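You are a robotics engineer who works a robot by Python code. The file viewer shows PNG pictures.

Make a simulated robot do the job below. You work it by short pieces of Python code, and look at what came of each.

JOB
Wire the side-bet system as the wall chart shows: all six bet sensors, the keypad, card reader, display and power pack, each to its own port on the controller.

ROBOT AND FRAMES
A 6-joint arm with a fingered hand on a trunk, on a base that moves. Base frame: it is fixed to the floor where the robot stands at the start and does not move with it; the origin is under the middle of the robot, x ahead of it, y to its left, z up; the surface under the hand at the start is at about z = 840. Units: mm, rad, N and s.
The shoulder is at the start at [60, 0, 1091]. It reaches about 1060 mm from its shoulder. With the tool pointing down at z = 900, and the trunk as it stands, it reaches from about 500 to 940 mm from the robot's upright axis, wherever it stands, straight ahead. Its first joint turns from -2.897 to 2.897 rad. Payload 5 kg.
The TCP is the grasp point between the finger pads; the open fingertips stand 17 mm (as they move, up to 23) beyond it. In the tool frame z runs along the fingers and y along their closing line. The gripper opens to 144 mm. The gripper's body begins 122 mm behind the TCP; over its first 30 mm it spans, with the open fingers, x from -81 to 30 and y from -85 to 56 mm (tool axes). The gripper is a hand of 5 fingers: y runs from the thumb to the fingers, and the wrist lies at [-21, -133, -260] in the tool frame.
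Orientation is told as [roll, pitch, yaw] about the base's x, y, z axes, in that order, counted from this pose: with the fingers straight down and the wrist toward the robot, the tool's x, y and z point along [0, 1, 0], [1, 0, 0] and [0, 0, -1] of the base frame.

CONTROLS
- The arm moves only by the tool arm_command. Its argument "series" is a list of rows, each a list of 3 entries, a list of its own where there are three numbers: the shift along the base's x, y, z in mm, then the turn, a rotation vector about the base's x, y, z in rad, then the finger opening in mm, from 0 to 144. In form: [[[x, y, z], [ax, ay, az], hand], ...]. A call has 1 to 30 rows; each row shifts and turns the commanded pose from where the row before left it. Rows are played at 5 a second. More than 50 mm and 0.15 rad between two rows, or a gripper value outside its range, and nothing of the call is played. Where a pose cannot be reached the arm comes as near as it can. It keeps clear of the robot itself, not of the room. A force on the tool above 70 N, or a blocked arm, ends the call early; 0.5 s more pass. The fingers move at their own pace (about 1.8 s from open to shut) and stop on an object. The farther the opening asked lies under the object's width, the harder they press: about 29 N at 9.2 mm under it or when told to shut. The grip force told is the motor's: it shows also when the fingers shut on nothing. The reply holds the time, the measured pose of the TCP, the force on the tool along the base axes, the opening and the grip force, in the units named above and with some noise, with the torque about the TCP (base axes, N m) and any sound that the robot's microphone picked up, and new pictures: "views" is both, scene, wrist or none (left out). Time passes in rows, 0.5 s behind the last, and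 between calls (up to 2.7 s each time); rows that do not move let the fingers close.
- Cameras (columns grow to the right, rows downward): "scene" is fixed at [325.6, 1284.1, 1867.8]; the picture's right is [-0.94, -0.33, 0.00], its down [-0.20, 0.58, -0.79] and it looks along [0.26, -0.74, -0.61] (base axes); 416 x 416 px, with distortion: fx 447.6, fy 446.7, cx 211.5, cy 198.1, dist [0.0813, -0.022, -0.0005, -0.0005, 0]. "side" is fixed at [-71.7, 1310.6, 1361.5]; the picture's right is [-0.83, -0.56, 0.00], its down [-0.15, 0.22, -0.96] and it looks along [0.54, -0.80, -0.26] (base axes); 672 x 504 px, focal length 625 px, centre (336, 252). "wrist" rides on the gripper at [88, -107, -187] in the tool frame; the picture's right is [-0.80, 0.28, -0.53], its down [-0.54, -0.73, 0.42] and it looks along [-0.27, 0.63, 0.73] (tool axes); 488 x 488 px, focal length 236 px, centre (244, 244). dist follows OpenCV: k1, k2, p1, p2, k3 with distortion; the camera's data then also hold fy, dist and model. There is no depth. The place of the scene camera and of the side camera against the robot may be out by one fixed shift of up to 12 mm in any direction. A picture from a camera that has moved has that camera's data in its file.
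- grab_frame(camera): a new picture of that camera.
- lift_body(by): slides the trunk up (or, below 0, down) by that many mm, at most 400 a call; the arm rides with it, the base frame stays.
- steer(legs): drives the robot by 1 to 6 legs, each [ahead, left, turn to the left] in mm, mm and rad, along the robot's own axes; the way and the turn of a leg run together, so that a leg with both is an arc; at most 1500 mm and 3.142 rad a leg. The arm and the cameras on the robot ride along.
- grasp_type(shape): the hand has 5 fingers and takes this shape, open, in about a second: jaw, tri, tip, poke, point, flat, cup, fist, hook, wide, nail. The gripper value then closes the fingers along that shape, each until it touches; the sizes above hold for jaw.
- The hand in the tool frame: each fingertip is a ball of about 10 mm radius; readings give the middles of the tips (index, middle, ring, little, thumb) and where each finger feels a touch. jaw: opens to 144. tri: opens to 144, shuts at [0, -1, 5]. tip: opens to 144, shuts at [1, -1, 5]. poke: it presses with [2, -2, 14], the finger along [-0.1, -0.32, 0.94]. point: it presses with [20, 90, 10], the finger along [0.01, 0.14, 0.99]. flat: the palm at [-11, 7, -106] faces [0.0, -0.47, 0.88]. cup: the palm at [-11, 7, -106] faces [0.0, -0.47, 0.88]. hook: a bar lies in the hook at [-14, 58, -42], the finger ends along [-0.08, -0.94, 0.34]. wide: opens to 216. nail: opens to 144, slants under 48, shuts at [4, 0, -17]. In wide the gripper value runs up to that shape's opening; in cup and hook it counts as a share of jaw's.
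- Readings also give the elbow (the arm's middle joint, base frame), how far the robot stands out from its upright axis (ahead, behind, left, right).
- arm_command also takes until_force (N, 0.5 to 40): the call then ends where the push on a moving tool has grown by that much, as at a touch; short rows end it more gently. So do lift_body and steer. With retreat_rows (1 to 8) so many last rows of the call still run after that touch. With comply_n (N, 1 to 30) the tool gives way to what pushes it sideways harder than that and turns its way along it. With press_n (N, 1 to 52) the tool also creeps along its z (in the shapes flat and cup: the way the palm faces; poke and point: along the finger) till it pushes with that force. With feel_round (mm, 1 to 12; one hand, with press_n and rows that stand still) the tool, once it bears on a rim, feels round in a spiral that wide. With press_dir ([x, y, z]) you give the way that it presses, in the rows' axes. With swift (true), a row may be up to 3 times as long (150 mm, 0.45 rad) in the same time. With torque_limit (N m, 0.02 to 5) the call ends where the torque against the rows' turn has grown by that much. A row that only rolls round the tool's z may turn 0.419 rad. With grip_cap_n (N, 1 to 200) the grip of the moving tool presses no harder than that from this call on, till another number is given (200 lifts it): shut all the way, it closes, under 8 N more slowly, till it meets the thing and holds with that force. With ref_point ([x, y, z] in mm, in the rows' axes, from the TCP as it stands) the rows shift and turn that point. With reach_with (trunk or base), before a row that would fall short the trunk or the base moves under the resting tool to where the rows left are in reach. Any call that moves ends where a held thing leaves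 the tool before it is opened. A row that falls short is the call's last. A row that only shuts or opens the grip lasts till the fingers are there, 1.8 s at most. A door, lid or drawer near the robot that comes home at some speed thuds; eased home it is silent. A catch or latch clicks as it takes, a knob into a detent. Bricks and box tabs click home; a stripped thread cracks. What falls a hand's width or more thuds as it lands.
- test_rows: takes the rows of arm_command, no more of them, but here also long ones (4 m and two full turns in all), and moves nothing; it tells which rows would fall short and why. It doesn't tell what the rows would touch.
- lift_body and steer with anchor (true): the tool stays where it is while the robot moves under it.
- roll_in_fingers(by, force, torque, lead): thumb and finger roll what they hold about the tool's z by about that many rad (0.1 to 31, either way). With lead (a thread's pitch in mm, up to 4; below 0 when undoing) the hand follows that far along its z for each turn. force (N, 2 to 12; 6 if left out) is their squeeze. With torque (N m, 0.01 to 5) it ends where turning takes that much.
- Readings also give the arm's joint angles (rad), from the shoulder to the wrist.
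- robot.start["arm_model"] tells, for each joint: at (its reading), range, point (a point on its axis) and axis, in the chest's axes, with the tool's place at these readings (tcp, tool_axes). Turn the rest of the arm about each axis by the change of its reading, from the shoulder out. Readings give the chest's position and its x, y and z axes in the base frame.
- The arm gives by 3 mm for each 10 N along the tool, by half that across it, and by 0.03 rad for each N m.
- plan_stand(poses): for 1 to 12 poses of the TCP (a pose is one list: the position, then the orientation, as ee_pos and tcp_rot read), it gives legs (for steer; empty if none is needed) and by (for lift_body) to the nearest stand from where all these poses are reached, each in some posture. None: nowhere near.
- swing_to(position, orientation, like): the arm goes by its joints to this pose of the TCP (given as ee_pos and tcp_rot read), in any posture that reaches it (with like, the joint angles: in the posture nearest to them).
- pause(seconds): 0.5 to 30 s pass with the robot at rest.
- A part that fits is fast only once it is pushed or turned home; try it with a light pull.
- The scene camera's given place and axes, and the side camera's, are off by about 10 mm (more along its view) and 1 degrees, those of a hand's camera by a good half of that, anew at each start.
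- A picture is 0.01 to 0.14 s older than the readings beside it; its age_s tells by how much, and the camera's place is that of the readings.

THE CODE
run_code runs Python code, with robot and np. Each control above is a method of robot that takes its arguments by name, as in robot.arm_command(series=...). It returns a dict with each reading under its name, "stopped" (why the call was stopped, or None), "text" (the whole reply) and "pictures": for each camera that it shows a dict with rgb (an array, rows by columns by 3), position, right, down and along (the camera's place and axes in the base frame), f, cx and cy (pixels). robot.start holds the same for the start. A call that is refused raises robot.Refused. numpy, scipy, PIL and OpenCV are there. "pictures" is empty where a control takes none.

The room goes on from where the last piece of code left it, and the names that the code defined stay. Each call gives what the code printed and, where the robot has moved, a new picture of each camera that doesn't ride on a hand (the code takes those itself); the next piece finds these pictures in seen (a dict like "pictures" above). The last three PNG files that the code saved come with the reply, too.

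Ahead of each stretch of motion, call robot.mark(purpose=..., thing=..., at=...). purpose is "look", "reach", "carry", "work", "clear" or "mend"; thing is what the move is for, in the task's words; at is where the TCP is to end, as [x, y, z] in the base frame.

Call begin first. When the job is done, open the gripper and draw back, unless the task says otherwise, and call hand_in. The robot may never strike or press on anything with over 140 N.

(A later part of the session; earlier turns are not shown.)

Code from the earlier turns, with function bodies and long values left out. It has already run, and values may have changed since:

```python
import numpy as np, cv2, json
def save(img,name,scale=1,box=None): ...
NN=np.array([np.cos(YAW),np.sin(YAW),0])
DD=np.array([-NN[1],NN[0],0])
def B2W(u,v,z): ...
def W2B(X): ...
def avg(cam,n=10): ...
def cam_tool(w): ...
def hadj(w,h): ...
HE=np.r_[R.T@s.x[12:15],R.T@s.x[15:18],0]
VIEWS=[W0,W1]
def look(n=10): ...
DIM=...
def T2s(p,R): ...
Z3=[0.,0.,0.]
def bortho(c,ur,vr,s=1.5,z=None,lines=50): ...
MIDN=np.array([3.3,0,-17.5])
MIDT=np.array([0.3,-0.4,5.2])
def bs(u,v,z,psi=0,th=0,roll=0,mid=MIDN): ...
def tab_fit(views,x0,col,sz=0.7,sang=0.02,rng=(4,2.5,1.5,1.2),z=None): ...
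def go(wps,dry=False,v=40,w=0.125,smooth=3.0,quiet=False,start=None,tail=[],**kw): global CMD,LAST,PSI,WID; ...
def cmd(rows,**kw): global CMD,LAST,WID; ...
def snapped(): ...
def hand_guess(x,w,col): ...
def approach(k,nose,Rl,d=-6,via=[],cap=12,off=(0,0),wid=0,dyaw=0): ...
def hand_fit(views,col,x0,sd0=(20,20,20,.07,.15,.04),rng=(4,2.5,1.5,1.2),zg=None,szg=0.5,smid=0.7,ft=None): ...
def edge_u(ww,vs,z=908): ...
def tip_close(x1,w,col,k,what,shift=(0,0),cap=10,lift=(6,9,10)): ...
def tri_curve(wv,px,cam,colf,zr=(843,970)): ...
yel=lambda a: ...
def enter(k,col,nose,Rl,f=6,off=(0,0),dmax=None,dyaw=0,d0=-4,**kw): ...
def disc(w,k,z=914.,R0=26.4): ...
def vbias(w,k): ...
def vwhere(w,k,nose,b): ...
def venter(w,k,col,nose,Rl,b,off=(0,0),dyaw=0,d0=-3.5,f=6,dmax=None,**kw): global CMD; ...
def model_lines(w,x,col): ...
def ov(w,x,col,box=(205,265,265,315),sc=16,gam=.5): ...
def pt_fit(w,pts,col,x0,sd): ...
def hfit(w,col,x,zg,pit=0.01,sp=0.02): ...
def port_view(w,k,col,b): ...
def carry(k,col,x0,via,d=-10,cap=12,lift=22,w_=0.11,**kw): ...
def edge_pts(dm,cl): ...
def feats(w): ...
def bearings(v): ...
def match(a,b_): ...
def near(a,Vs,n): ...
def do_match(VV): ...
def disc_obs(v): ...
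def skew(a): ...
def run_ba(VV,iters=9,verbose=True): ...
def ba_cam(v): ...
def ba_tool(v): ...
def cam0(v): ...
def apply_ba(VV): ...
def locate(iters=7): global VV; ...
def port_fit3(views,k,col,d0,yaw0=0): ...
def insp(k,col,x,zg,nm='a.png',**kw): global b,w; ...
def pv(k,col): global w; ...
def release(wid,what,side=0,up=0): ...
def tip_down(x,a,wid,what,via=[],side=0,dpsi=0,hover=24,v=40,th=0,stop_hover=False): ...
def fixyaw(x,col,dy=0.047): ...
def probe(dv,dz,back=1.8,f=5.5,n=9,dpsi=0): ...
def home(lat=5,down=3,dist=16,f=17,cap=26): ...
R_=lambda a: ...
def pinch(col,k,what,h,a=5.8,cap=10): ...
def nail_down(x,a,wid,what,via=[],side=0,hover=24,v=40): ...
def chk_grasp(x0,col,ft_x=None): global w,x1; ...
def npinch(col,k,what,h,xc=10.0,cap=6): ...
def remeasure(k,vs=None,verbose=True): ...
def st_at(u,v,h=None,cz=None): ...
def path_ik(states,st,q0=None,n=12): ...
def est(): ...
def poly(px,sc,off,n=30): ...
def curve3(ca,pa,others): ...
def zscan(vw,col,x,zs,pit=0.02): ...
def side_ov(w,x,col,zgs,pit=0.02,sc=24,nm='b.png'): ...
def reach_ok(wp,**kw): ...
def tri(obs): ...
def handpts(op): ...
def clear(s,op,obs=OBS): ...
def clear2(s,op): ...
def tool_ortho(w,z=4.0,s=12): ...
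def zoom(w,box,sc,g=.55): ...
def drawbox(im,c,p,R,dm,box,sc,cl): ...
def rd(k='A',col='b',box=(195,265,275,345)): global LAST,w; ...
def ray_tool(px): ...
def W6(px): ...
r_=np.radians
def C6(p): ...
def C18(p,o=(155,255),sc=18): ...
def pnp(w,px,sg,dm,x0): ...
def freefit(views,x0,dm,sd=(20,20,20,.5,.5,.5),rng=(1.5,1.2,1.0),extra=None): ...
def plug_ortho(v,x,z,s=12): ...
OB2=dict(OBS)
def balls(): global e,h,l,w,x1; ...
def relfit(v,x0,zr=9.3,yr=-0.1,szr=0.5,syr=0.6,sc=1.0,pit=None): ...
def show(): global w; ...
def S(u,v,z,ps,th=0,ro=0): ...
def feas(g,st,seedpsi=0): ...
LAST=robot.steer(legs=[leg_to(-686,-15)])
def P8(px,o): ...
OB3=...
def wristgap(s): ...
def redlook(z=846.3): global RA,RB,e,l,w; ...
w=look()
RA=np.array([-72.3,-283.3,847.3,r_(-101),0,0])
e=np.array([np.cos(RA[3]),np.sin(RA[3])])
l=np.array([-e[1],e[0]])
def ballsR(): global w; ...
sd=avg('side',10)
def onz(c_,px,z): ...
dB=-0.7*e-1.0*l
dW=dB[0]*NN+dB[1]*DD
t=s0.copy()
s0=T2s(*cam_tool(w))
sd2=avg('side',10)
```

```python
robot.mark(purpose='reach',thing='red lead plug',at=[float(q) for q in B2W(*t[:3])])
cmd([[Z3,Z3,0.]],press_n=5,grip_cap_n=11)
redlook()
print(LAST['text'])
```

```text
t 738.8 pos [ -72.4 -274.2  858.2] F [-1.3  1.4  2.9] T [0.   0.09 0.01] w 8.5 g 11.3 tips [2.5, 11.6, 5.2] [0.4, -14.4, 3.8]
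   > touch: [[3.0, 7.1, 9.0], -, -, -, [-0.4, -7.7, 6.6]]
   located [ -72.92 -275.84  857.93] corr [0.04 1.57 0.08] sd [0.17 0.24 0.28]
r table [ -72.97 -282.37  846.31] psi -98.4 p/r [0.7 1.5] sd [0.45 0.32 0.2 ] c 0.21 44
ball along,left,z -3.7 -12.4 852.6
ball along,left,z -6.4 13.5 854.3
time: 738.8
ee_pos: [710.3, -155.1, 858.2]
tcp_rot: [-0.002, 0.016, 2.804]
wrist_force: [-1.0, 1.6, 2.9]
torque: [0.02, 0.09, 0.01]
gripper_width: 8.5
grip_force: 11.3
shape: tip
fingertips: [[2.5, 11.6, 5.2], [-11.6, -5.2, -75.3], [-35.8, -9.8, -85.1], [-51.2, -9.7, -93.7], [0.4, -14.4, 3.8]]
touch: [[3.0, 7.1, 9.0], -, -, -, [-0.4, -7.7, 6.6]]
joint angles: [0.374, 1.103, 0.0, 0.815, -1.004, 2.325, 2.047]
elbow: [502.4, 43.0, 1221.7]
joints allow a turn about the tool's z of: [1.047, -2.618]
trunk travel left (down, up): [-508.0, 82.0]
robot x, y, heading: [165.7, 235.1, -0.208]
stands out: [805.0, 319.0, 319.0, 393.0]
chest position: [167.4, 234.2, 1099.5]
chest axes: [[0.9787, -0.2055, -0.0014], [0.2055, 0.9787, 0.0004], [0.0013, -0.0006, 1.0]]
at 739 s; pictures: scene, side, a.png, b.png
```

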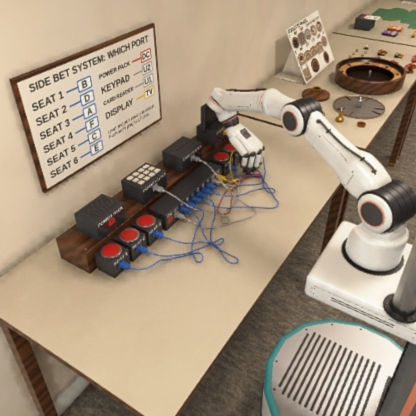

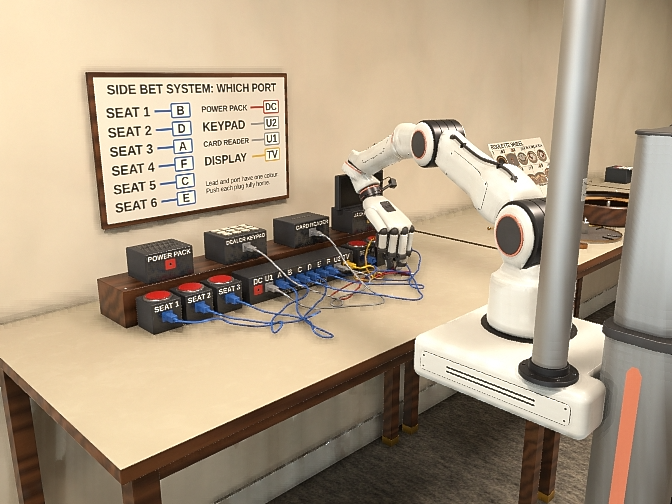

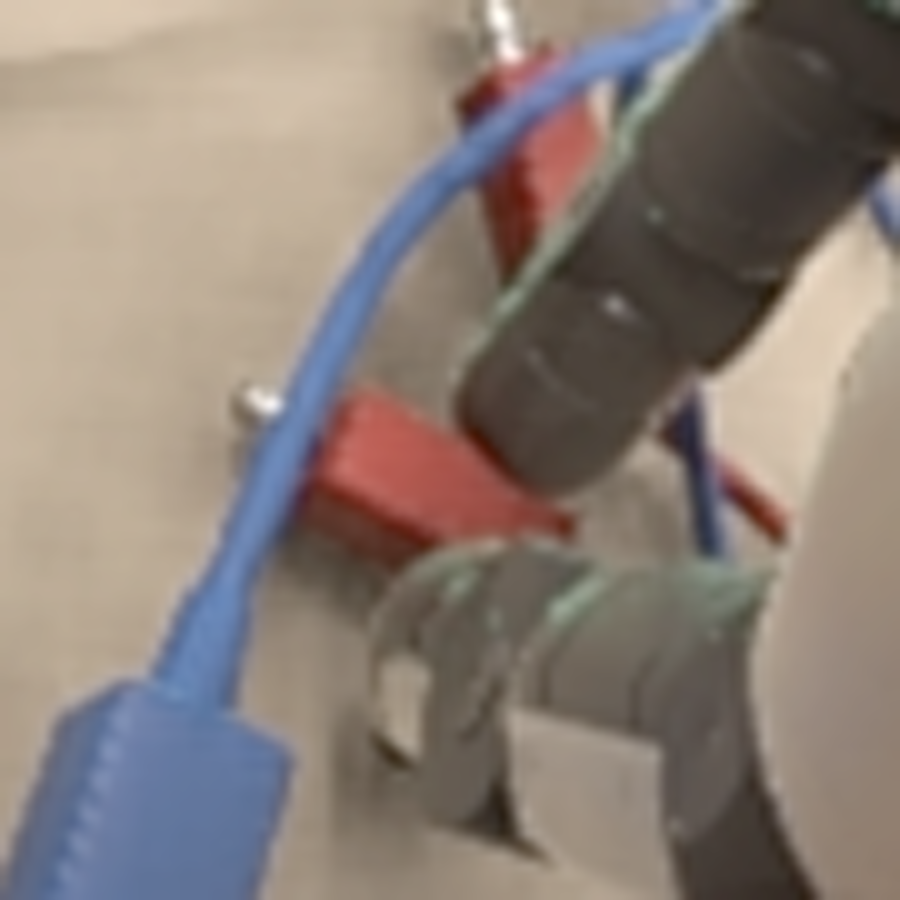

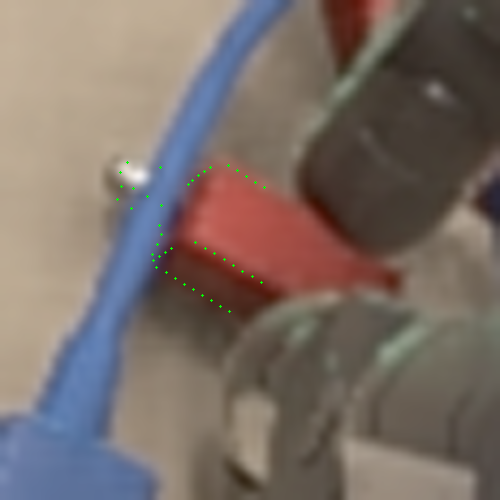

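```python
s0=T2s(*cam_tool(w)); xr=hand_guess(RA,w,'r'); print(xr[:3],np.degrees(xr[3:]))
a_=s0.copy(); a_[2]+=8; a_[:2]+=-3*e; a_[5]=r_(1)
b_=s0.copy(); b_[2]+=22; b_[:2]+=-5*e-3*l; b_[5]=r_(1); b_[3]=r_(-95)
robot.mark(purpose='carry',thing='red lead',at=[float(q) for q in B2W(*b_[:3])])
go([(*a_,0,6),(*b_,0,8)],start=s0,smooth=1,grip_cap_n=11)
w=look(); locate(); save(zoom(w,(190,245,280,335),10,.65),'a.png')
xr,nose,Rl,im=hfit(w,'r',xr,11.6); save(ov(w,xr,'r',(202,262,262,322),10),'b.png')
sd=avg('side',10); save(zoom(sd,(340,230,440,300),10,.8),'c.png')
```

```text
[ 6.5  -0.61 11.62] [-1.23  0.62  0.76]
rows 5 ikerr 0.0 margins [2.49 0.96 0.78 1.84 0.53 0.96] min|j6| 2.33 maxstep 0.02 end [ 0.36  1.05  0.    0.86 -1.02  2.33  2.02]
t 740.1 pos [ -71.2 -269.9  870.2] F [0.6 0.1 1.4] T [ 0.   -0.01 -0.01] w 0.0 g 6.9 tips [1.4, 9.5, 6.5] [-0.8, -10.4, 4.6]
   > stopped in row 5: the held thing left the tool; the commanded pose is now the measured one
   located [ -71.34 -271.21  869.85] corr [-0.09  0.72 -0.59] sd [0.16 0.22 0.25]
inhand [ 8.92 -1.83 11.72] ypr [2.  0.6 3.2] sd [1.6 1.1 1.7] nose [30.61 -2.58 11.97] c 0.17 48
at 740 s; pictures: scene, side, a.png, b.png, c.png
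```

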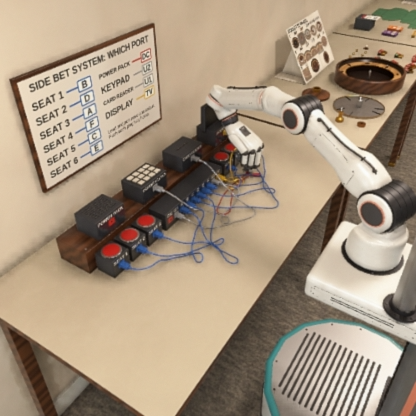

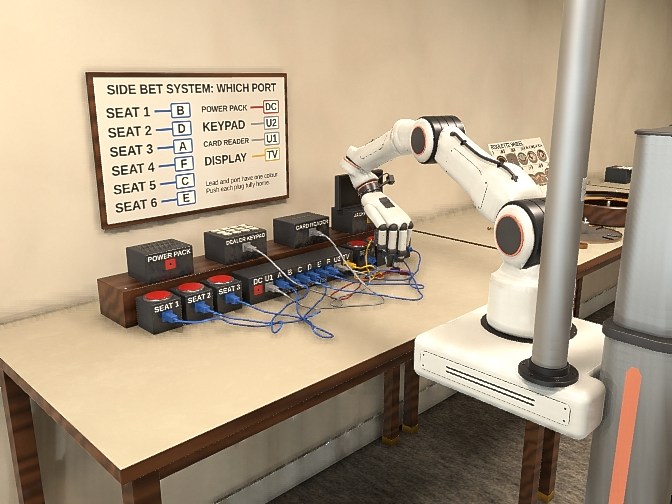

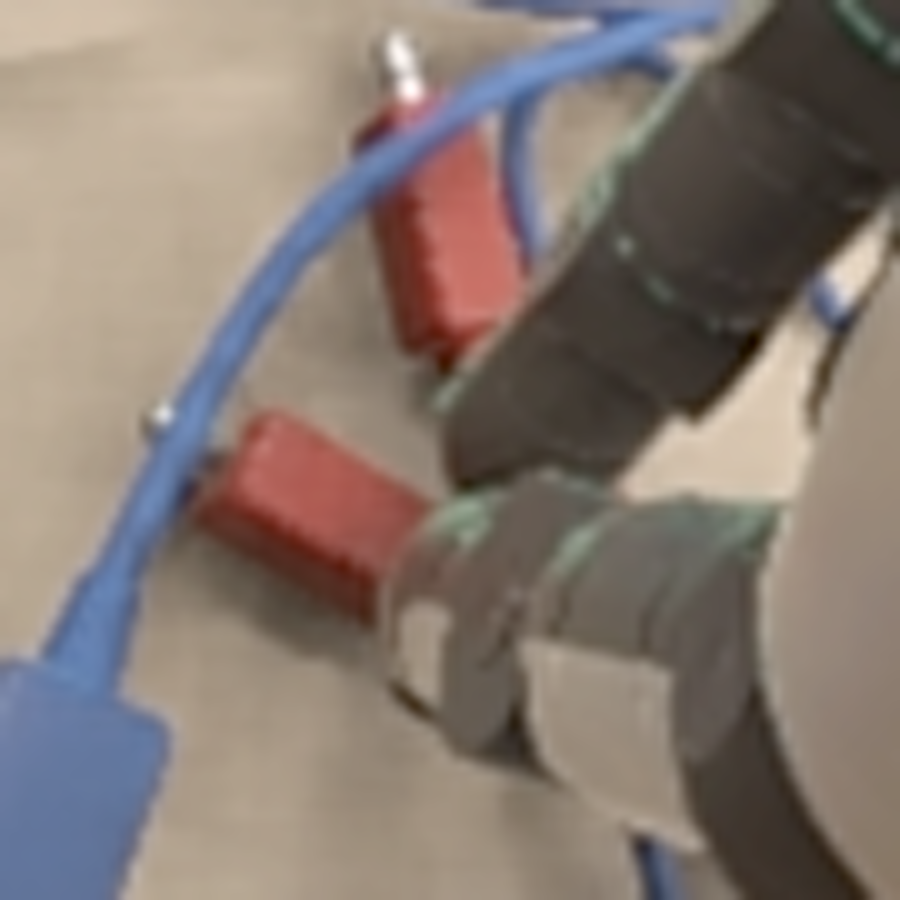

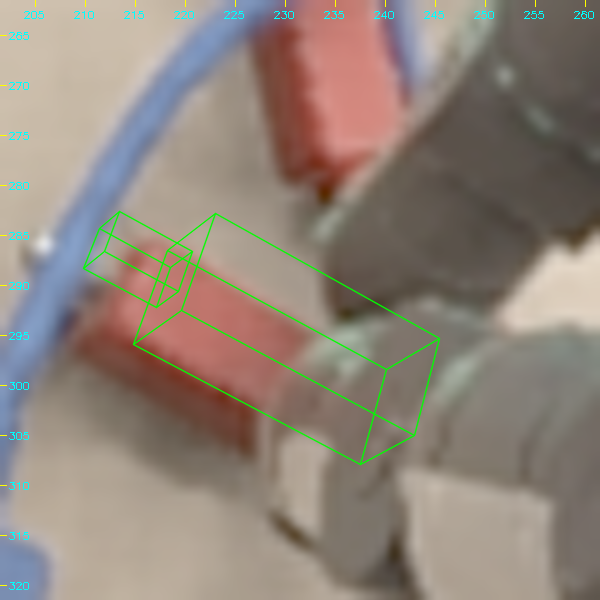

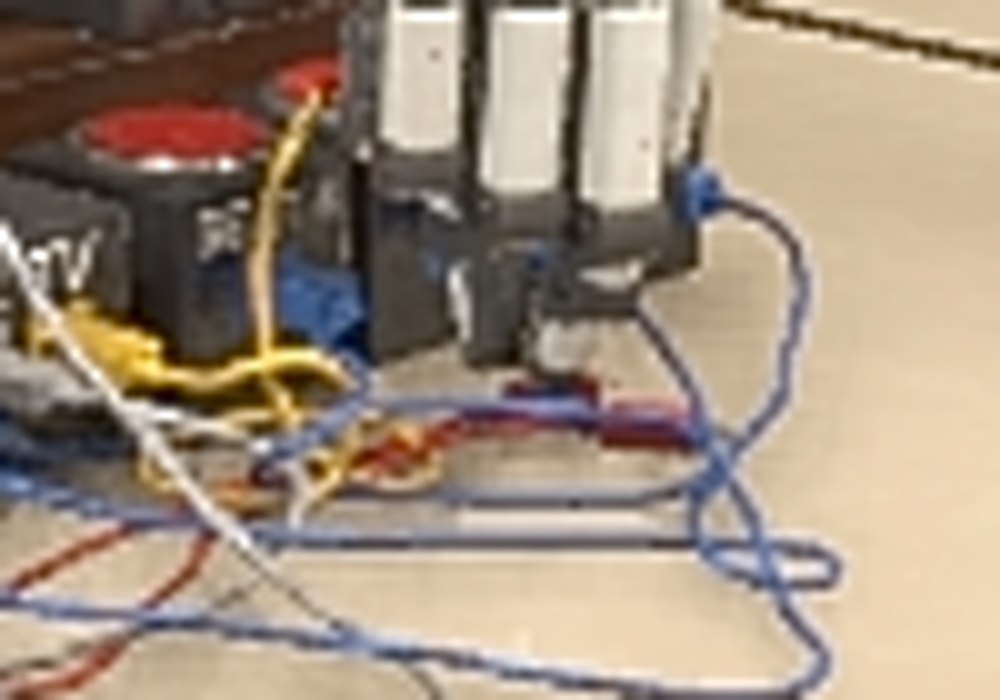

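```python
import linecache,re
ks=sorted([k for k in linecache.cache if re.match(r'code\d+$',k)],key=lambda s:int(s[4:]))
print(len(ks),DIM,MIDN,MIDT)
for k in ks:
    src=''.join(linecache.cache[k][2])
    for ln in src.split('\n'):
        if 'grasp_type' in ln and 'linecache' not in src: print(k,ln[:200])
RA,im=tab_fit([w],RA[[0,1,3]],'r',sz=0.2,sang=0.05,z=846.3,rng=(2.5,1.5,1.2))
RB,im2=tab_fit([w],np.array([-112,-278,r_(-150)]),'r',sz=0.2,sang=0.05,z=846.3)
save(np.hstack([im,im2]),'a.png')
c_=hadj(w,HE); cc=dict(c_); cc['rgb']=(255*(w['rgb']/255.)**.6).astype(np.uint8)
save(bortho(cc,(-160,-20),(-340,-200),s=7,z=848,lines=10),'b.png')
```

```text
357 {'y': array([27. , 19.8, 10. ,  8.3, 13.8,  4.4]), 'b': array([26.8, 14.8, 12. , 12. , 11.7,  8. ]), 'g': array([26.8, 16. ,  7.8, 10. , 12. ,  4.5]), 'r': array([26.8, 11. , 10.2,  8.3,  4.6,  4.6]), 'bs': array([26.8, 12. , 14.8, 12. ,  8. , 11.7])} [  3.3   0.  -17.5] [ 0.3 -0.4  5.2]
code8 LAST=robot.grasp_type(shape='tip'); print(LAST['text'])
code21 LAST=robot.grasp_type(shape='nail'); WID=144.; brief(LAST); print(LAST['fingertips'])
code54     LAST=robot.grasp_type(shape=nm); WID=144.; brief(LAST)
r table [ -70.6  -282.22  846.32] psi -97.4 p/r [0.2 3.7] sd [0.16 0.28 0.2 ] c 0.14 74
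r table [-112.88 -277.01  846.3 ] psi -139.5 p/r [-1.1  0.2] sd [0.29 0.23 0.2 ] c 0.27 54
at 740 s; pictures: a.png, b.png
```

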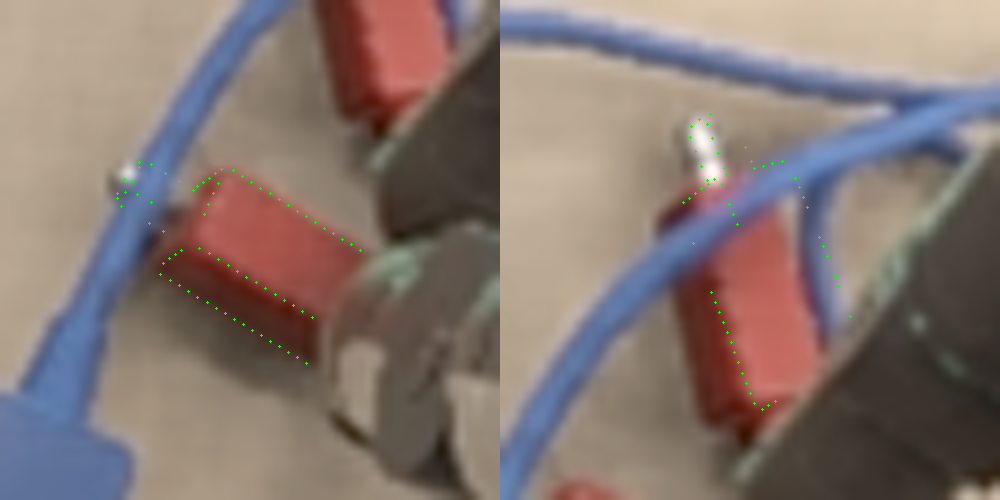

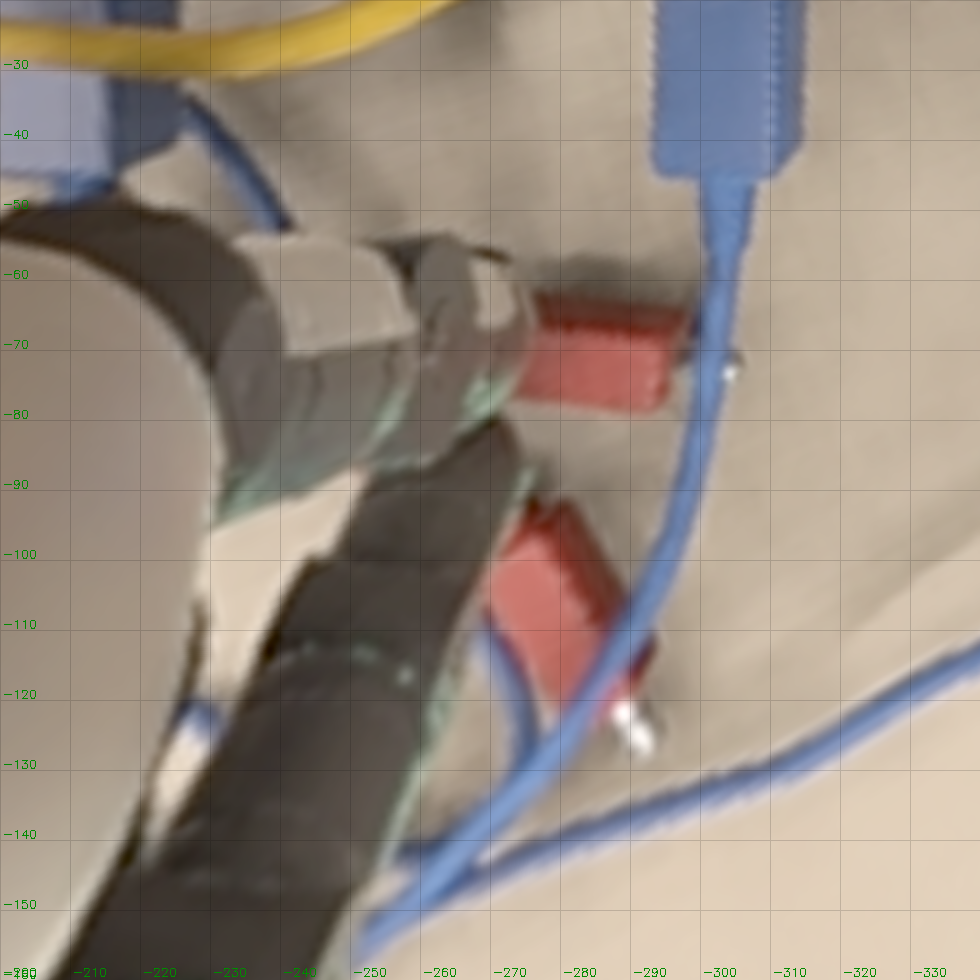

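```python
for i,v in enumerate(VIEWS):
    r=v.get('r')
    if r is None: continue
    if r.get('grip_force',0)>3 or r.get('shape')=='nail':
        tp,tR=cam_tool(v); ft=r['fingertips']; b0=W2B(tp+tR@np.array(ft[0])); b4=W2B(tp+tR@np.array(ft[4]))
        if min(b0[2],b4[2])<862: print(i,r['time'],r['shape'],'w',r['gripper_width'],'g',r['grip_force'],'Fz',r['wrist_force'][2],'z',round(b0[2],1),round(b4[2],1),'tcp',W2B(tp).round(0),np.degrees(T2s(tp,tR)[4:]).round(1),ft[0],ft[4],r.get('touch'))
```

```text
5 19.8 tip w 16.3 g 5.5 Fz 1.3 z 852.6 855.2 tcp [-242.   39.  859.] [25.3 -0.2] [0.6, 16.1, 6.9] [0.7, -20.6, 4.0] [[-0.5, 8.2, 7.0], None, None, None, [-0.9, -13.3, 7.2]]
8 30.9 nail w 29.3 g 0.1 Fz -1.3 z 854.8 857.5 tcp [-105.  -98.  839.] [-0.2  0.2] [3.1, 24.6, -15.9] [2.7, -27.0, -18.4] None
9 35.1 nail w 21.1 g 5.9 Fz 2.6 z 852.6 855.2 tcp [-106.  -98.  836.] [-0.2  0.1] [4.5, 21.3, -16.5] [2.8, -17.9, -19.1] [[4.2, 13.3, -17.8], None, None, None, [2.7, -7.9, -19.2]]
21 66.3 nail w 11.6 g 5.3 Fz 4.1 z 854.4 857.1 tcp [ -92. -396.  839.] [ 0.2 -0.2] [4.0, 15.5, -15.7] [3.5, -17.5, -18.5] [[-0.4, 42.5, -23.6], None, None, None, [1.0, -10.2, -10.1]]
22 69.4 nail w 12.5 g 6.1 Fz 5.3 z 851.0 852.8 tcp [-103. -400.  834.] [0.2 0. ] [5.1, 14.8, -16.7] [3.5, -17.5, -18.5] [[3.8, 7.5, -12.9], None, None, None, [4.2, -9.7, -16.0]]
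30 100.4 nail w 14.5 g 6.4 Fz 2.3 z 850.7 851.2 tcp [ -39. -326.  833.] [-0.2 -0.1] [4.9, 16.6, -17.5] [2.7, -18.0, -18.1] [[4.8, 7.8, -12.6], None, None, None, [3.8, -9.2, -16.5]]
38 133.8 tip w 15.6 g 5.2 Fz 4.1 z 854.0 853.1 tcp [-198.   63.  859.] [ 0.  -1.8] [1.1, 19.0, 5.4] [0.0, -20.3, 5.1] [[0.0, 11.2, 5.7], None, None, None, [3.8, -22.0, 15.5]]
46 152.1 tip w 15.4 g 9.5 Fz 4.9 z 853.1 854.7 tcp [-225.   42.  858.] [-0.1 -1.2] [1.5, 16.8, 5.7] [-0.4, -20.4, 3.3] [[0.9, 8.8, 5.8], None, None, None, [1.6, -17.1, 10.4]]
99 302.7 tip w 0.1 g 5.4 Fz 1.1 z 853.1 852.9 tcp [ -74. -512.  858.] [ 0.3 -0.9] [2.0, 5.1, 5.5] [-0.2, -8.4, 5.5] None
105 330.6 nail w 28.3 g 0.1 Fz 0.9 z 850.6 852.7 tcp [ -65. -496.  835.] [ 0.1 -0.6] [4.5, 24.4, -15.6] [2.8, -26.3, -18.2] [[9.4, 18.1, -5.7], None, None, None, None]
112 363.7 nail w 25.3 g 0.2 Fz 1.1 z 852.1 854.6 tcp [-313. -400.  837.] [ 0.  -0.6] [3.1, 23.5, -15.2] [3.1, -23.8, -18.2] None
113 366.0 nail w 9.4 g 5.7 Fz 4.1 z 851.2 854.1 tcp [-316. -401.  836.] [ 0.1 -0.6] [5.0, 12.5, -15.3] [2.9, -19.8, -18.5] [[4.6, 5.8, -14.1], None, None, None, [3.3, -10.8, -13.7]]
120 386.5 nail w 25.6 g 0.1 Fz -0.9 z 857.2 858.0 tcp [-74. 121. 841.] [ 0.2 -0.5] [3.5, 22.9, -16.1] [2.8, -23.3, -17.3] None
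121 388.2 nail w 25.4 g 0.0 Fz 1.8 z 851.3 851.8 tcp [-73. 127. 835.] [ 0.1 -0.9] [3.5, 22.9, -16.1] [2.8, -23.3, -17.3] [[8.4, 16.5, -5.2], None, None, None, None]
122 389.7 nail w 13.0 g 5.9 Fz 2.9 z 849.7 852.2 tcp [-71. 124. 834.] [ 0.2 -0.9] [4.9, 15.6, -15.3] [3.2, -18.4, -18.3] [[6.6, 7.7, -13.0], None, None, None, [3.7, -9.4, -16.1]]
174 606.6 tip w 9.2 g 9.3 Fz 3.0 z 853.3 853.2 tcp [ 60. 526. 859.] [ 0.2 -1.2] [1.2, 15.1, 5.8] [-0.4, -17.4, 5.2] [[1.4, 8.0, 6.7], None, None, None, [1.2, -13.0, 9.1]]
177 612.5 tip w 11.6 g 9.6 Fz 6.0 z 852.8 853.3 tcp [ 52. 532. 858.] [ 0.2 -1.6] [1.0, 13.8, 5.8] [-0.3, -18.2, 4.4] [[0.5, 6.8, 5.6], None, None, None, [0.6, -13.1, 7.2]]
189 634.8 tip w 6.8 g 13.1 Fz 0.1 z 859.3 859.5 tcp [-56. 161. 864.] [ 0.5 -2.9] [0.6, 14.2, 5.8] [-2.7, -16.9, 4.0] [[0.0, 7.1, 6.3], None, None, None, [-0.4, -8.2, 4.8]]
190 636.3 tip w 6.9 g 12.9 Fz 0.4 z 854.2 854.4 tcp [-57. 161. 859.] [ 0.5 -2.9] [0.6, 14.2, 5.8] [-2.7, -16.9, 4.0] [[0.5, 7.2, 5.9], None, None, None, [-2.3, -7.8, 4.9]]
193 641.3 tip w 11.4 g 11.0 Fz 1.0 z 857.6 857.0 tcp [-57. 161. 862.] [ 0.7 -3.1] [0.2, 14.6, 4.9] [-0.3, -16.6, 3.9] [[1.2, 7.8, 8.9], None, None, None, [-1.7, -7.8, 7.0]]
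201 655.0 tip w 0.0 g 5.5 Fz 1.0 z 860.9 860.9 tcp [-100.   78.  867.] [-0.  -2.1] [1.5, 9.4, 6.6] [0.0, -10.1, 5.9] None
206 664.1 tip w 0.0 g 11.8 Fz -0.4 z 862.8 861.8 tcp [-109.  163.  868.] [ 0.2 -6.8] [3.2, 5.0, 5.9] [0.9, -10.2, 5.1] None
219 680.9 tip w 12.2 g 11.1 Fz -0.3 z 857.7 856.6 tcp [-51. 146. 862.] [ 5.1 -3. ] [1.8, 14.4, 4.9] [-0.4, -17.1, 4.2] [[1.6, 5.6, 4.4], None, None, None, [0.1, -7.3, 5.2]]
221 686.1 tip w 11.5 g 10.5 Fz 0.2 z 857.3 856.5 tcp [-63. 148. 861.] [ 5.1 -3.4] [1.8, 14.4, 4.9] [0.2, -15.8, 3.8] [[2.4, 6.0, 4.9], None, None, None, [0.4, -8.7, 4.5]]
226 692.5 tip w 10.0 g 10.8 Fz -0.5 z 856.9 856.8 tcp [-53. 165. 862.] [ 1.5 -3. ] [0.8, 14.9, 5.9] [0.2, -15.2, 4.4] [[1.0, 7.5, 7.3], None, None, None, [0.7, -7.3, 6.0]]
230 697.8 tip w 0.2 g 9.8 Fz 2.2 z 852.8 854.8 tcp [-71. 162. 858.] [ 0.1 -1.7] [1.7, 9.3, 5.9] [0.2, -10.9, 3.3] [[2.6, 4.1, 8.1], None, None, None, [2.9, -7.5, 11.0]]
253 738.8 tip w 8.5 g 11.3 Fz 2.9 z 852.6 854.4 tcp [ -73. -276.  858.] [-0.1  0.8] [2.5, 11.6, 5.2] [0.4, -14.4, 3.8] [[3.0, 7.1, 9.0], None, None, None, [-0.4, -7.7, 6.6]]
at 740 s; pictures: none, as the robot has not moved
```

```python
print(OB2); print(OB3)
e=np.array([np.cos(RA[3]),np.sin(RA[3])]); l=np.array([-e[1],e[0]])
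c0=RA[:2]+e*(7-13.4)
for ps in(-97,-90,-85,-80,-75):
    for th in(0,10,15,20):
        s=bs(c0[0],c0[1],852.3,r_(ps),r_(th),r_(-3),mid=MIDT)
        print(ps,th,'gap',wristgap(s),'clear',clear(s,15,OB3))
```

```text
{'shelf': ((67, 200), (-440, 442.6), (840, 921)), 'S1': ((-7.4, 56), (348, 420), (840, 910)), 'PP': ((72, 165), (270, 380), (921, 992)), 'S3': ((-7.4, 60), (189, 260), (840, 908)), 'ctl': ((-7.4, 60), (-180, 168), (840, 908)), 'U1': ((-47, -7), (102.7, 119), (871, 880)), 'S3p': ((-47, -7), (217, 232), (869, 882)), 'KPp': ((33, 72), (106, 123), (956, 965))}
{'S45': ((-7.4, 60), (-430, -200), (840, 908)), 'S5p': ((-35.5, -7), (-321.5, -306.3), (869, 882)), 'S5r': ((-47, -35), (-317, -310.5), (872.5, 879)), 'S4p': ((-47, -7), (-242, -226), (869, 882))}
-97 0 gap 44.2 clear {'S45': -0.4, 'S5p': 13.1, 'S5r': 17.6, 'S4p': 24.1}
-97 10 gap 40.0 clear {'S45': -2.2, 'S5p': 18.6, 'S5r': 22.3, 'S4p': 18.4}
-97 15 gap 50.6 clear {'S45': -3.5, 'S5p': 20.2, 'S5r': 23.8, 'S4p': 14.7}
-97 20 gap 67.1 clear {'S45': -5.0, 'S5p': 21.5, 'S5r': 25.1, 'S4p': 11.1}
-90 0 gap 45.5 clear {'S45': -0.7, 'S5p': 17.2, 'S5r': 21.8, 'S4p': 20.1}
-90 10 gap 55.6 clear {'S45': -1.3, 'S5p': 22.0, 'S5r': 25.6, 'S4p': 13.9}
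-90 15 gap 71.0 clear {'S45': -2.0, 'S5p': 23.4, 'S5r': 26.9, 'S4p': 10.3}
-90 20 gap 89.2 clear {'S45': -2.8, 'S5p': 24.6, 'S5r': 27.9, 'S4p': 6.6}
-85 0 gap 47.6 clear {'S45': -0.5, 'S5p': 20.2, 'S5r': 24.6, 'S4p': 17.1}
-85 10 gap 68.5 clear {'S45': -0.3, 'S5p': 24.3, 'S5r': 27.7, 'S4p': 10.8}
-85 15 gap 85.7 clear {'S45': -0.5, 'S5p': 25.6, 'S5r': 28.8, 'S4p': 7.2}
-85 20 gap 104.7 clear {'S45': -0.8, 'S5p': 26.6, 'S5r': 29.6, 'S4p': 3.6}
-80 0 gap 52.9 clear {'S45': -0.1, 'S5p': 23.2, 'S5r': 27.0, 'S4p': 14.1}
-80 10 gap 81.9 clear {'S45': 1.1, 'S5p': 26.5, 'S5r': 29.8, 'S4p': 7.9}
-80 15 gap 100.5 clear {'S45': 1.4, 'S5p': 27.7, 'S5r': 30.7, 'S4p': 4.4}
-80 20 gap 120.1 clear {'S45': 1.7, 'S5p': 28.6, 'S5r': 31.4, 'S4p': 0.8}
-75 0 gap 61.2 clear {'S45': 0.7, 'S5p': 25.9, 'S5r': 29.3, 'S4p': 11.2}
-75 10 gap 95.6 clear {'S45': 2.8, 'S5p': 28.7, 'S5r': 31.7, 'S4p': 5.2}
-75 15 gap 115.2 clear {'S45': 3.6, 'S5p': 29.7, 'S5r': 32.4, 'S4p': 1.8}
-75 20 gap 135.2 clear {'S45': 4.5, 'S5p': 30.4, 'S5r': 33.0, 'S4p': -1.6}
at 740 s; pictures: none, as the robot has not moved
```

```python
v_=VIEWS[253]; s=T2s(*cam_tool(v_)); print(wristgap(s),clear(s,9,OB3))
for du in(-8,-12,-16,-20):
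    for ps,th in((-90,0),(-85,0),(-80,0),(-85,5),(-80,5),(-85,8)):
        s=bs(c0[0]+du,c0[1]-2,852.3,r_(ps),r_(th),r_(-2.5),mid=MIDT)
        print(du,ps,th,'gap',wristgap(s),'clear',clear(s,15,OB3))
print(c0)
```

```text
66.2 {'S45': 8.1, 'S5p': 14.5, 'S5r': 18.3, 'S4p': 24.1}
-8 -90 0 gap 55.0 clear {'S45': 6.7, 'S5p': 16.4, 'S5r': 19.8, 'S4p': 22.1}
-8 -85 0 gap 57.1 clear {'S45': 6.9, 'S5p': 19.3, 'S5r': 22.6, 'S4p': 19.1}
-8 -80 0 gap 61.7 clear {'S45': 7.5, 'S5p': 22.3, 'S5r': 25.1, 'S4p': 16.2}
-8 -85 5 gap 62.6 clear {'S45': 7.3, 'S5p': 22.2, 'S5r': 24.5, 'S4p': 16.2}
-8 -80 5 gap 72.4 clear {'S45': 8.3, 'S5p': 25.2, 'S5r': 26.8, 'S4p': 13.3}
-8 -85 8 gap 69.1 clear {'S45': 7.4, 'S5p': 23.9, 'S5r': 25.5, 'S4p': 14.3}
-12 -90 0 gap 58.6 clear {'S45': 10.4, 'S5p': 17.7, 'S5r': 19.8, 'S4p': 22.1}
-12 -85 0 gap 60.7 clear {'S45': 10.6, 'S5p': 20.5, 'S5r': 22.8, 'S4p': 19.1}
-12 -80 0 gap 65.2 clear {'S45': 11.1, 'S5p': 23.4, 'S5r': 25.5, 'S4p': 16.2}
-12 -85 5 gap 66.0 clear {'S45': 10.9, 'S5p': 23.3, 'S5r': 25.0, 'S4p': 16.2}
-12 -80 5 gap 75.7 clear {'S45': 12.0, 'S5p': 26.3, 'S5r': 27.5, 'S4p': 13.3}
-12 -85 8 gap 72.3 clear {'S45': 11.1, 'S5p': 25.0, 'S5r': 26.1, 'S4p': 14.3}
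-16 -90 0 gap 62.2 clear {'S45': 14.1, 'S5p': 18.9, 'S5r': 20.1, 'S4p': 22.4}
-16 -85 0 gap 64.4 clear {'S45': 14.2, 'S5p': 21.9, 'S5r': 23.1, 'S4p': 19.5}
-16 -80 0 gap 68.9 clear {'S45': 14.8, 'S5p': 25.0, 'S5r': 26.0, 'S4p': 16.6}
-16 -85 5 gap 69.5 clear {'S45': 14.5, 'S5p': 24.9, 'S5r': 25.8, 'S4p': 16.4}
-16 -80 5 gap 79.0 clear {'S45': 15.5, 'S5p': 27.8, 'S5r': 28.4, 'S4p': 13.4}
-16 -85 8 gap 75.6 clear {'S45': 14.5, 'S5p': 26.5, 'S5r': 27.0, 'S4p': 14.3}
-20 -90 0 gap 65.9 clear {'S45': 17.3, 'S5p': 20.6, 'S5r': 20.9, 'S4p': 23.1}
-20 -85 0 gap 68.1 clear {'S45': 17.5, 'S5p': 23.4, 'S5r': 23.8, 'S4p': 20.3}
-20 -80 0 gap 72.5 clear {'S45': 18.0, 'S5p': 26.5, 'S5r': 26.7, 'S4p': 17.3}
-20 -85 5 gap 73.1 clear {'S45': 17.8, 'S5p': 26.7, 'S5r': 26.7, 'S4p': 16.8}
-20 -80 5 gap 82.4 clear {'S45': 18.9, 'S5p': 29.6, 'S5r': 29.5, 'S4p': 14.0}
-20 -85 8 gap 78.9 clear {'S45': 17.9, 'S5p': 28.3, 'S5r': 28.2, 'S4p': 14.8}
[ -69.78 -275.87]
at 740 s; pictures: none, as the robot has not moved
```

```python
s0=T2s(*cam_tool(w)); p1=c0+1.3*l+1.0*e
W_=[bs(*p1,865,r_(-96),0,r_(1),mid=MIDT),bs(*p1,856.2,r_(-96),0,r_(1),mid=MIDT),bs(c0[0]-10,c0[1]-2,855.6,r_(-88),r_(1),r_(0.5),mid=MIDT),bs(c0[0]-17,c0[1]-2.5,854.8,r_(-82),r_(2),r_(-2.5),mid=MIDT)]
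print([wristgap(s) for s in W_])
robot.mark(purpose='mend',thing='red lead plug',at=[float(q) for q in B2W(*W_[-1][:3])])
go([(*W_[0],15,3),(*W_[1],15,5)],start=s0,smooth=1,until_force=4)
redlook()
```

```text
[71.3, 66.0, 74.5, 71.0]
rows 5 ikerr 0.0 margins [2.49 0.95 0.76 1.82 0.5  0.99] min|j6| 2.34 maxstep 0.02 end [ 0.37  1.11  0.    0.79 -1.03  2.34  2.01]
t 741.7 pos [ -69.9 -276.9  860.6] F [-0.4  0.   0. ] T [-0.04  0.03 -0.02] w 16.1 g 0.1 tips [0.8, 17.0, 6.3] [0.0, -19.1, 4.6]
   err [-0.5  -0.15 -0.23] [-0.1  0.1  0.2]
   located [ -70.03 -276.29  861.03] corr [-0.34 -0.64 -0.45] sd [0.16 0.23 0.25]
r table [ -71.1  -282.15  846.32] psi -96.0 p/r [1.  1.9] sd [0.19 0.26 0.2 ] c 0.17 71
ball along,left,z -5.2 -16.4 854.4
ball along,left,z -5.9 19.6 856.8
at 742 s; pictures: scene, side, a.png, b.png
```

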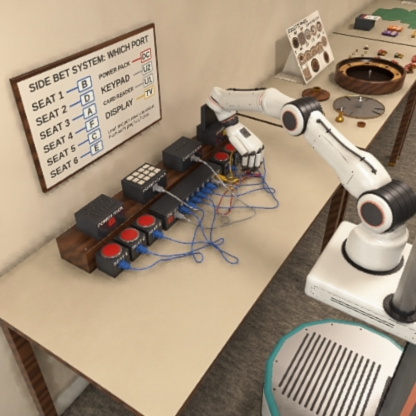

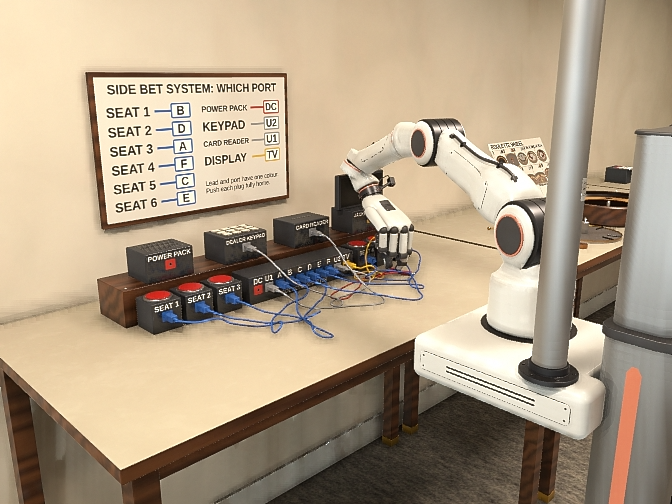

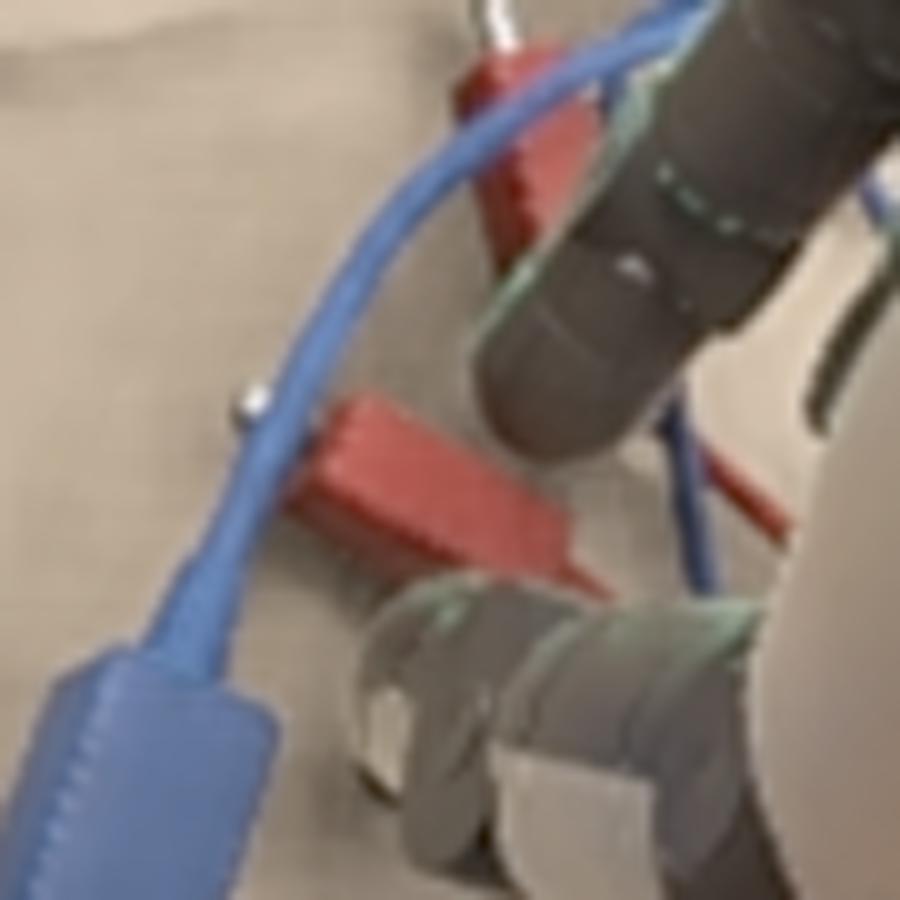

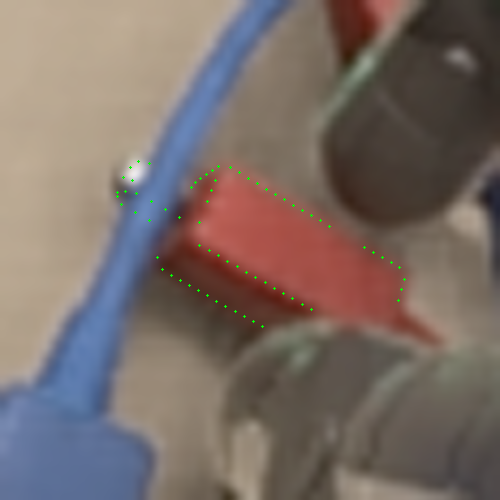

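```python
s0=T2s(*cam_tool(w))
W_=[bs(c0[0]-5,c0[1]-2,855.0,r_(-87),r_(3),r_(0),mid=MIDT),bs(c0[0]-11,c0[1]-2.5,854.6,r_(-83),r_(3),r_(-1.3),mid=MIDT),bs(c0[0]-18,c0[1]-2.5,854.4,r_(-82),r_(2),r_(-2.5),mid=MIDT)]
S_=go([(*s,15,4) for s in W_],start=s0,smooth=1,w=0.08,dry=True); print([wristgap(s[:6]) for s in S_])
if min(wristgap(s[:6]) for s in S_)>65:
    go([(*s,15,4) for s in W_],start=s0,smooth=1,w=0.08,until_force=5)
    RA[0]-=12; RA[3]=r_(-80); redlook()
```

```text
rows 7 ikerr 0.0 margins [2.5  0.97 0.79 1.78 0.56 0.97] min|j6| 2.18 maxstep 0.05 end [ 0.32  1.02  0.    0.98 -1.09  2.19  1.97]
every row is in reach
fingertips at the last pose, as now bent (base frame): [[677.0, -155.0, 856.0], [703.0, -141.0, 925.0], [710.0, -118.0, 936.0], [713.0, -102.0, 945.0], [713.0, -157.0, 855.0]]
[66.9, 66.7, 68.2, 70.2, 71.5, 71.7, 71.7]
rows 7 ikerr 0.0 margins [2.5  0.97 0.79 1.78 0.56 0.97] min|j6| 2.18 maxstep 0.05 end [ 0.32  1.02  0.    0.98 -1.09  2.19  1.97]
t 743.8 pos [ -87.9 -276.2  860.5] F [ 0.8 -0.9  0.8] T [-0.04 -0.02 -0.02] w 13.8 g 0.2 tips [0.8, 17.0, 6.3] [0.0, -19.1, 4.6]
   > touch: [[-4.2, 26.1, 8.8], -, -, -, -]
   err [0.3  0.67 1.43] [-0.   0.1 -0.1]
   located [ -87.69 -278.07  860.21] corr [ 0.37 -0.87 -0.95] sd [0.15 0.2  0.31]
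r table [ -84.35 -280.93  846.29] psi -79.1 p/r [ 0.2 -0.1] sd [0.34 0.27 0.2 ] c 0.16 33
ball along,left,z -3.3 -20.0 854.7
ball along,left,z -2.4 16.1 854.7
at 744 s; pictures: scene, side, a.png, b.png
```

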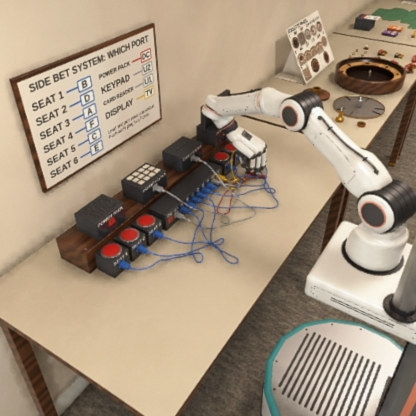

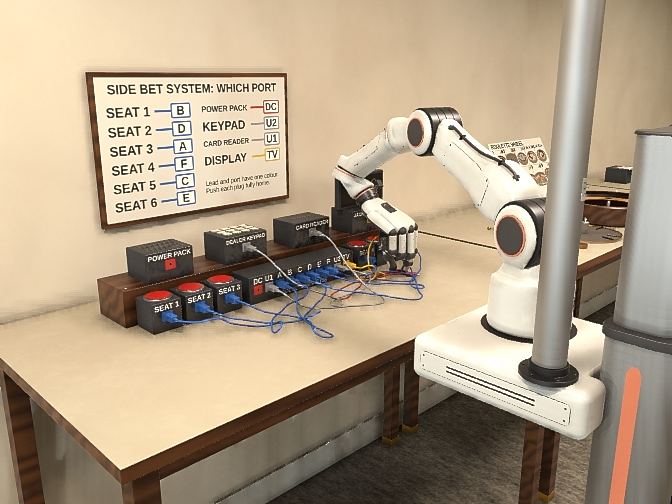

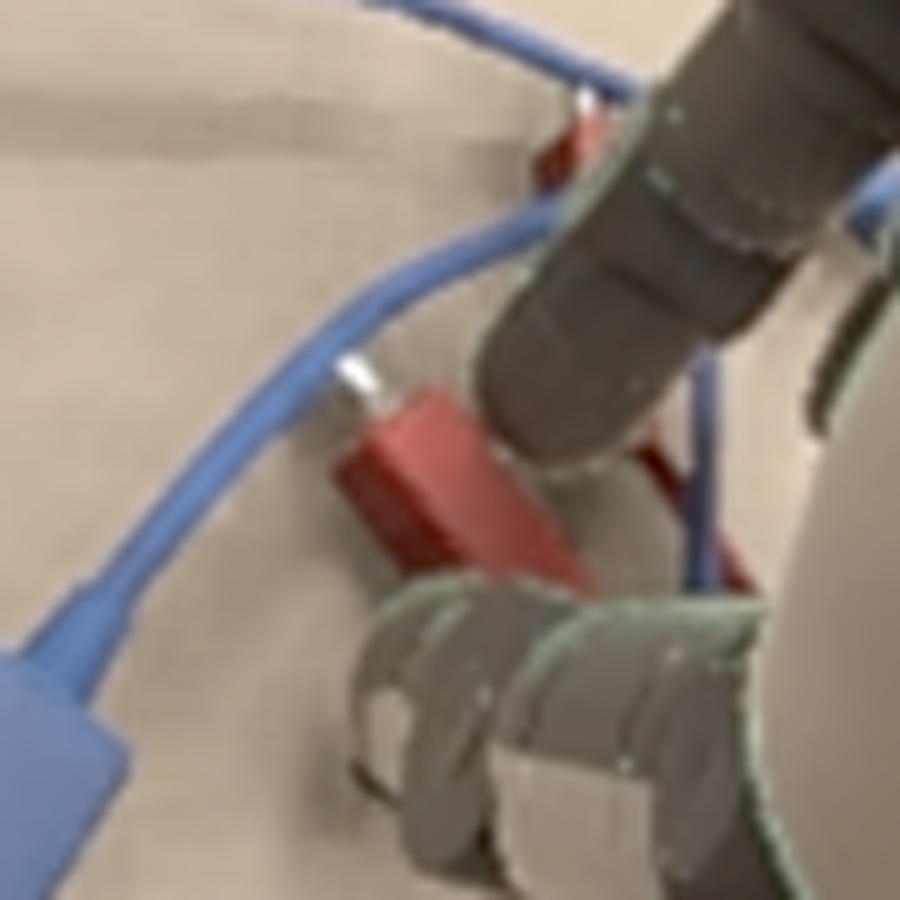

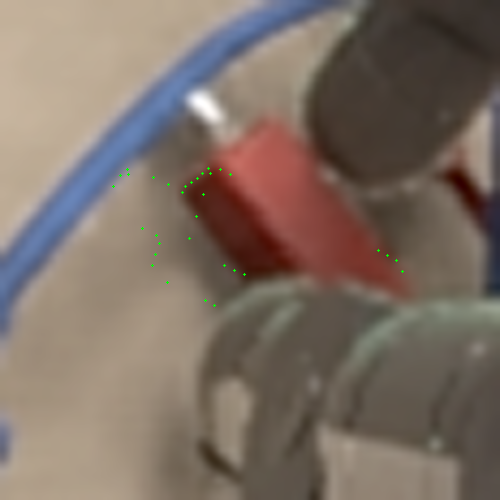

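```python
RA=np.array([-88,-279,846.3,r_(-105),0,0]); 
RA,im1=tab_fit([w],RA[[0,1,3]],'r',sz=0.2,sang=0.05,z=846.3); redlook()
c_=hadj(w,HE); cc=dict(c_); cc['rgb']=(255*(w['rgb']/255.)**.6).astype(np.uint8)
save(bortho(cc,(-160,-20),(-340,-200),s=7,z=848,lines=10),'c.png')
```

```text
r table [ -88.68 -280.45  846.3 ] psi -106.0 p/r [0.4 1.5] sd [0.21 0.21 0.2 ] c 0.12 64
   located [ -87.52 -277.94  860.34] corr [ 0.54 -0.74 -0.83] sd [0.14 0.18 0.28]
r table [ -88.63 -280.29  846.31] psi -106.2 p/r [0.7 1.4] sd [0.21 0.22 0.2 ] c 0.13 65
ball along,left,z 5.5 -14.9 854.8
ball along,left,z -10.2 17.7 854.9
at 744 s; pictures: a.png, b.png, c.png
```

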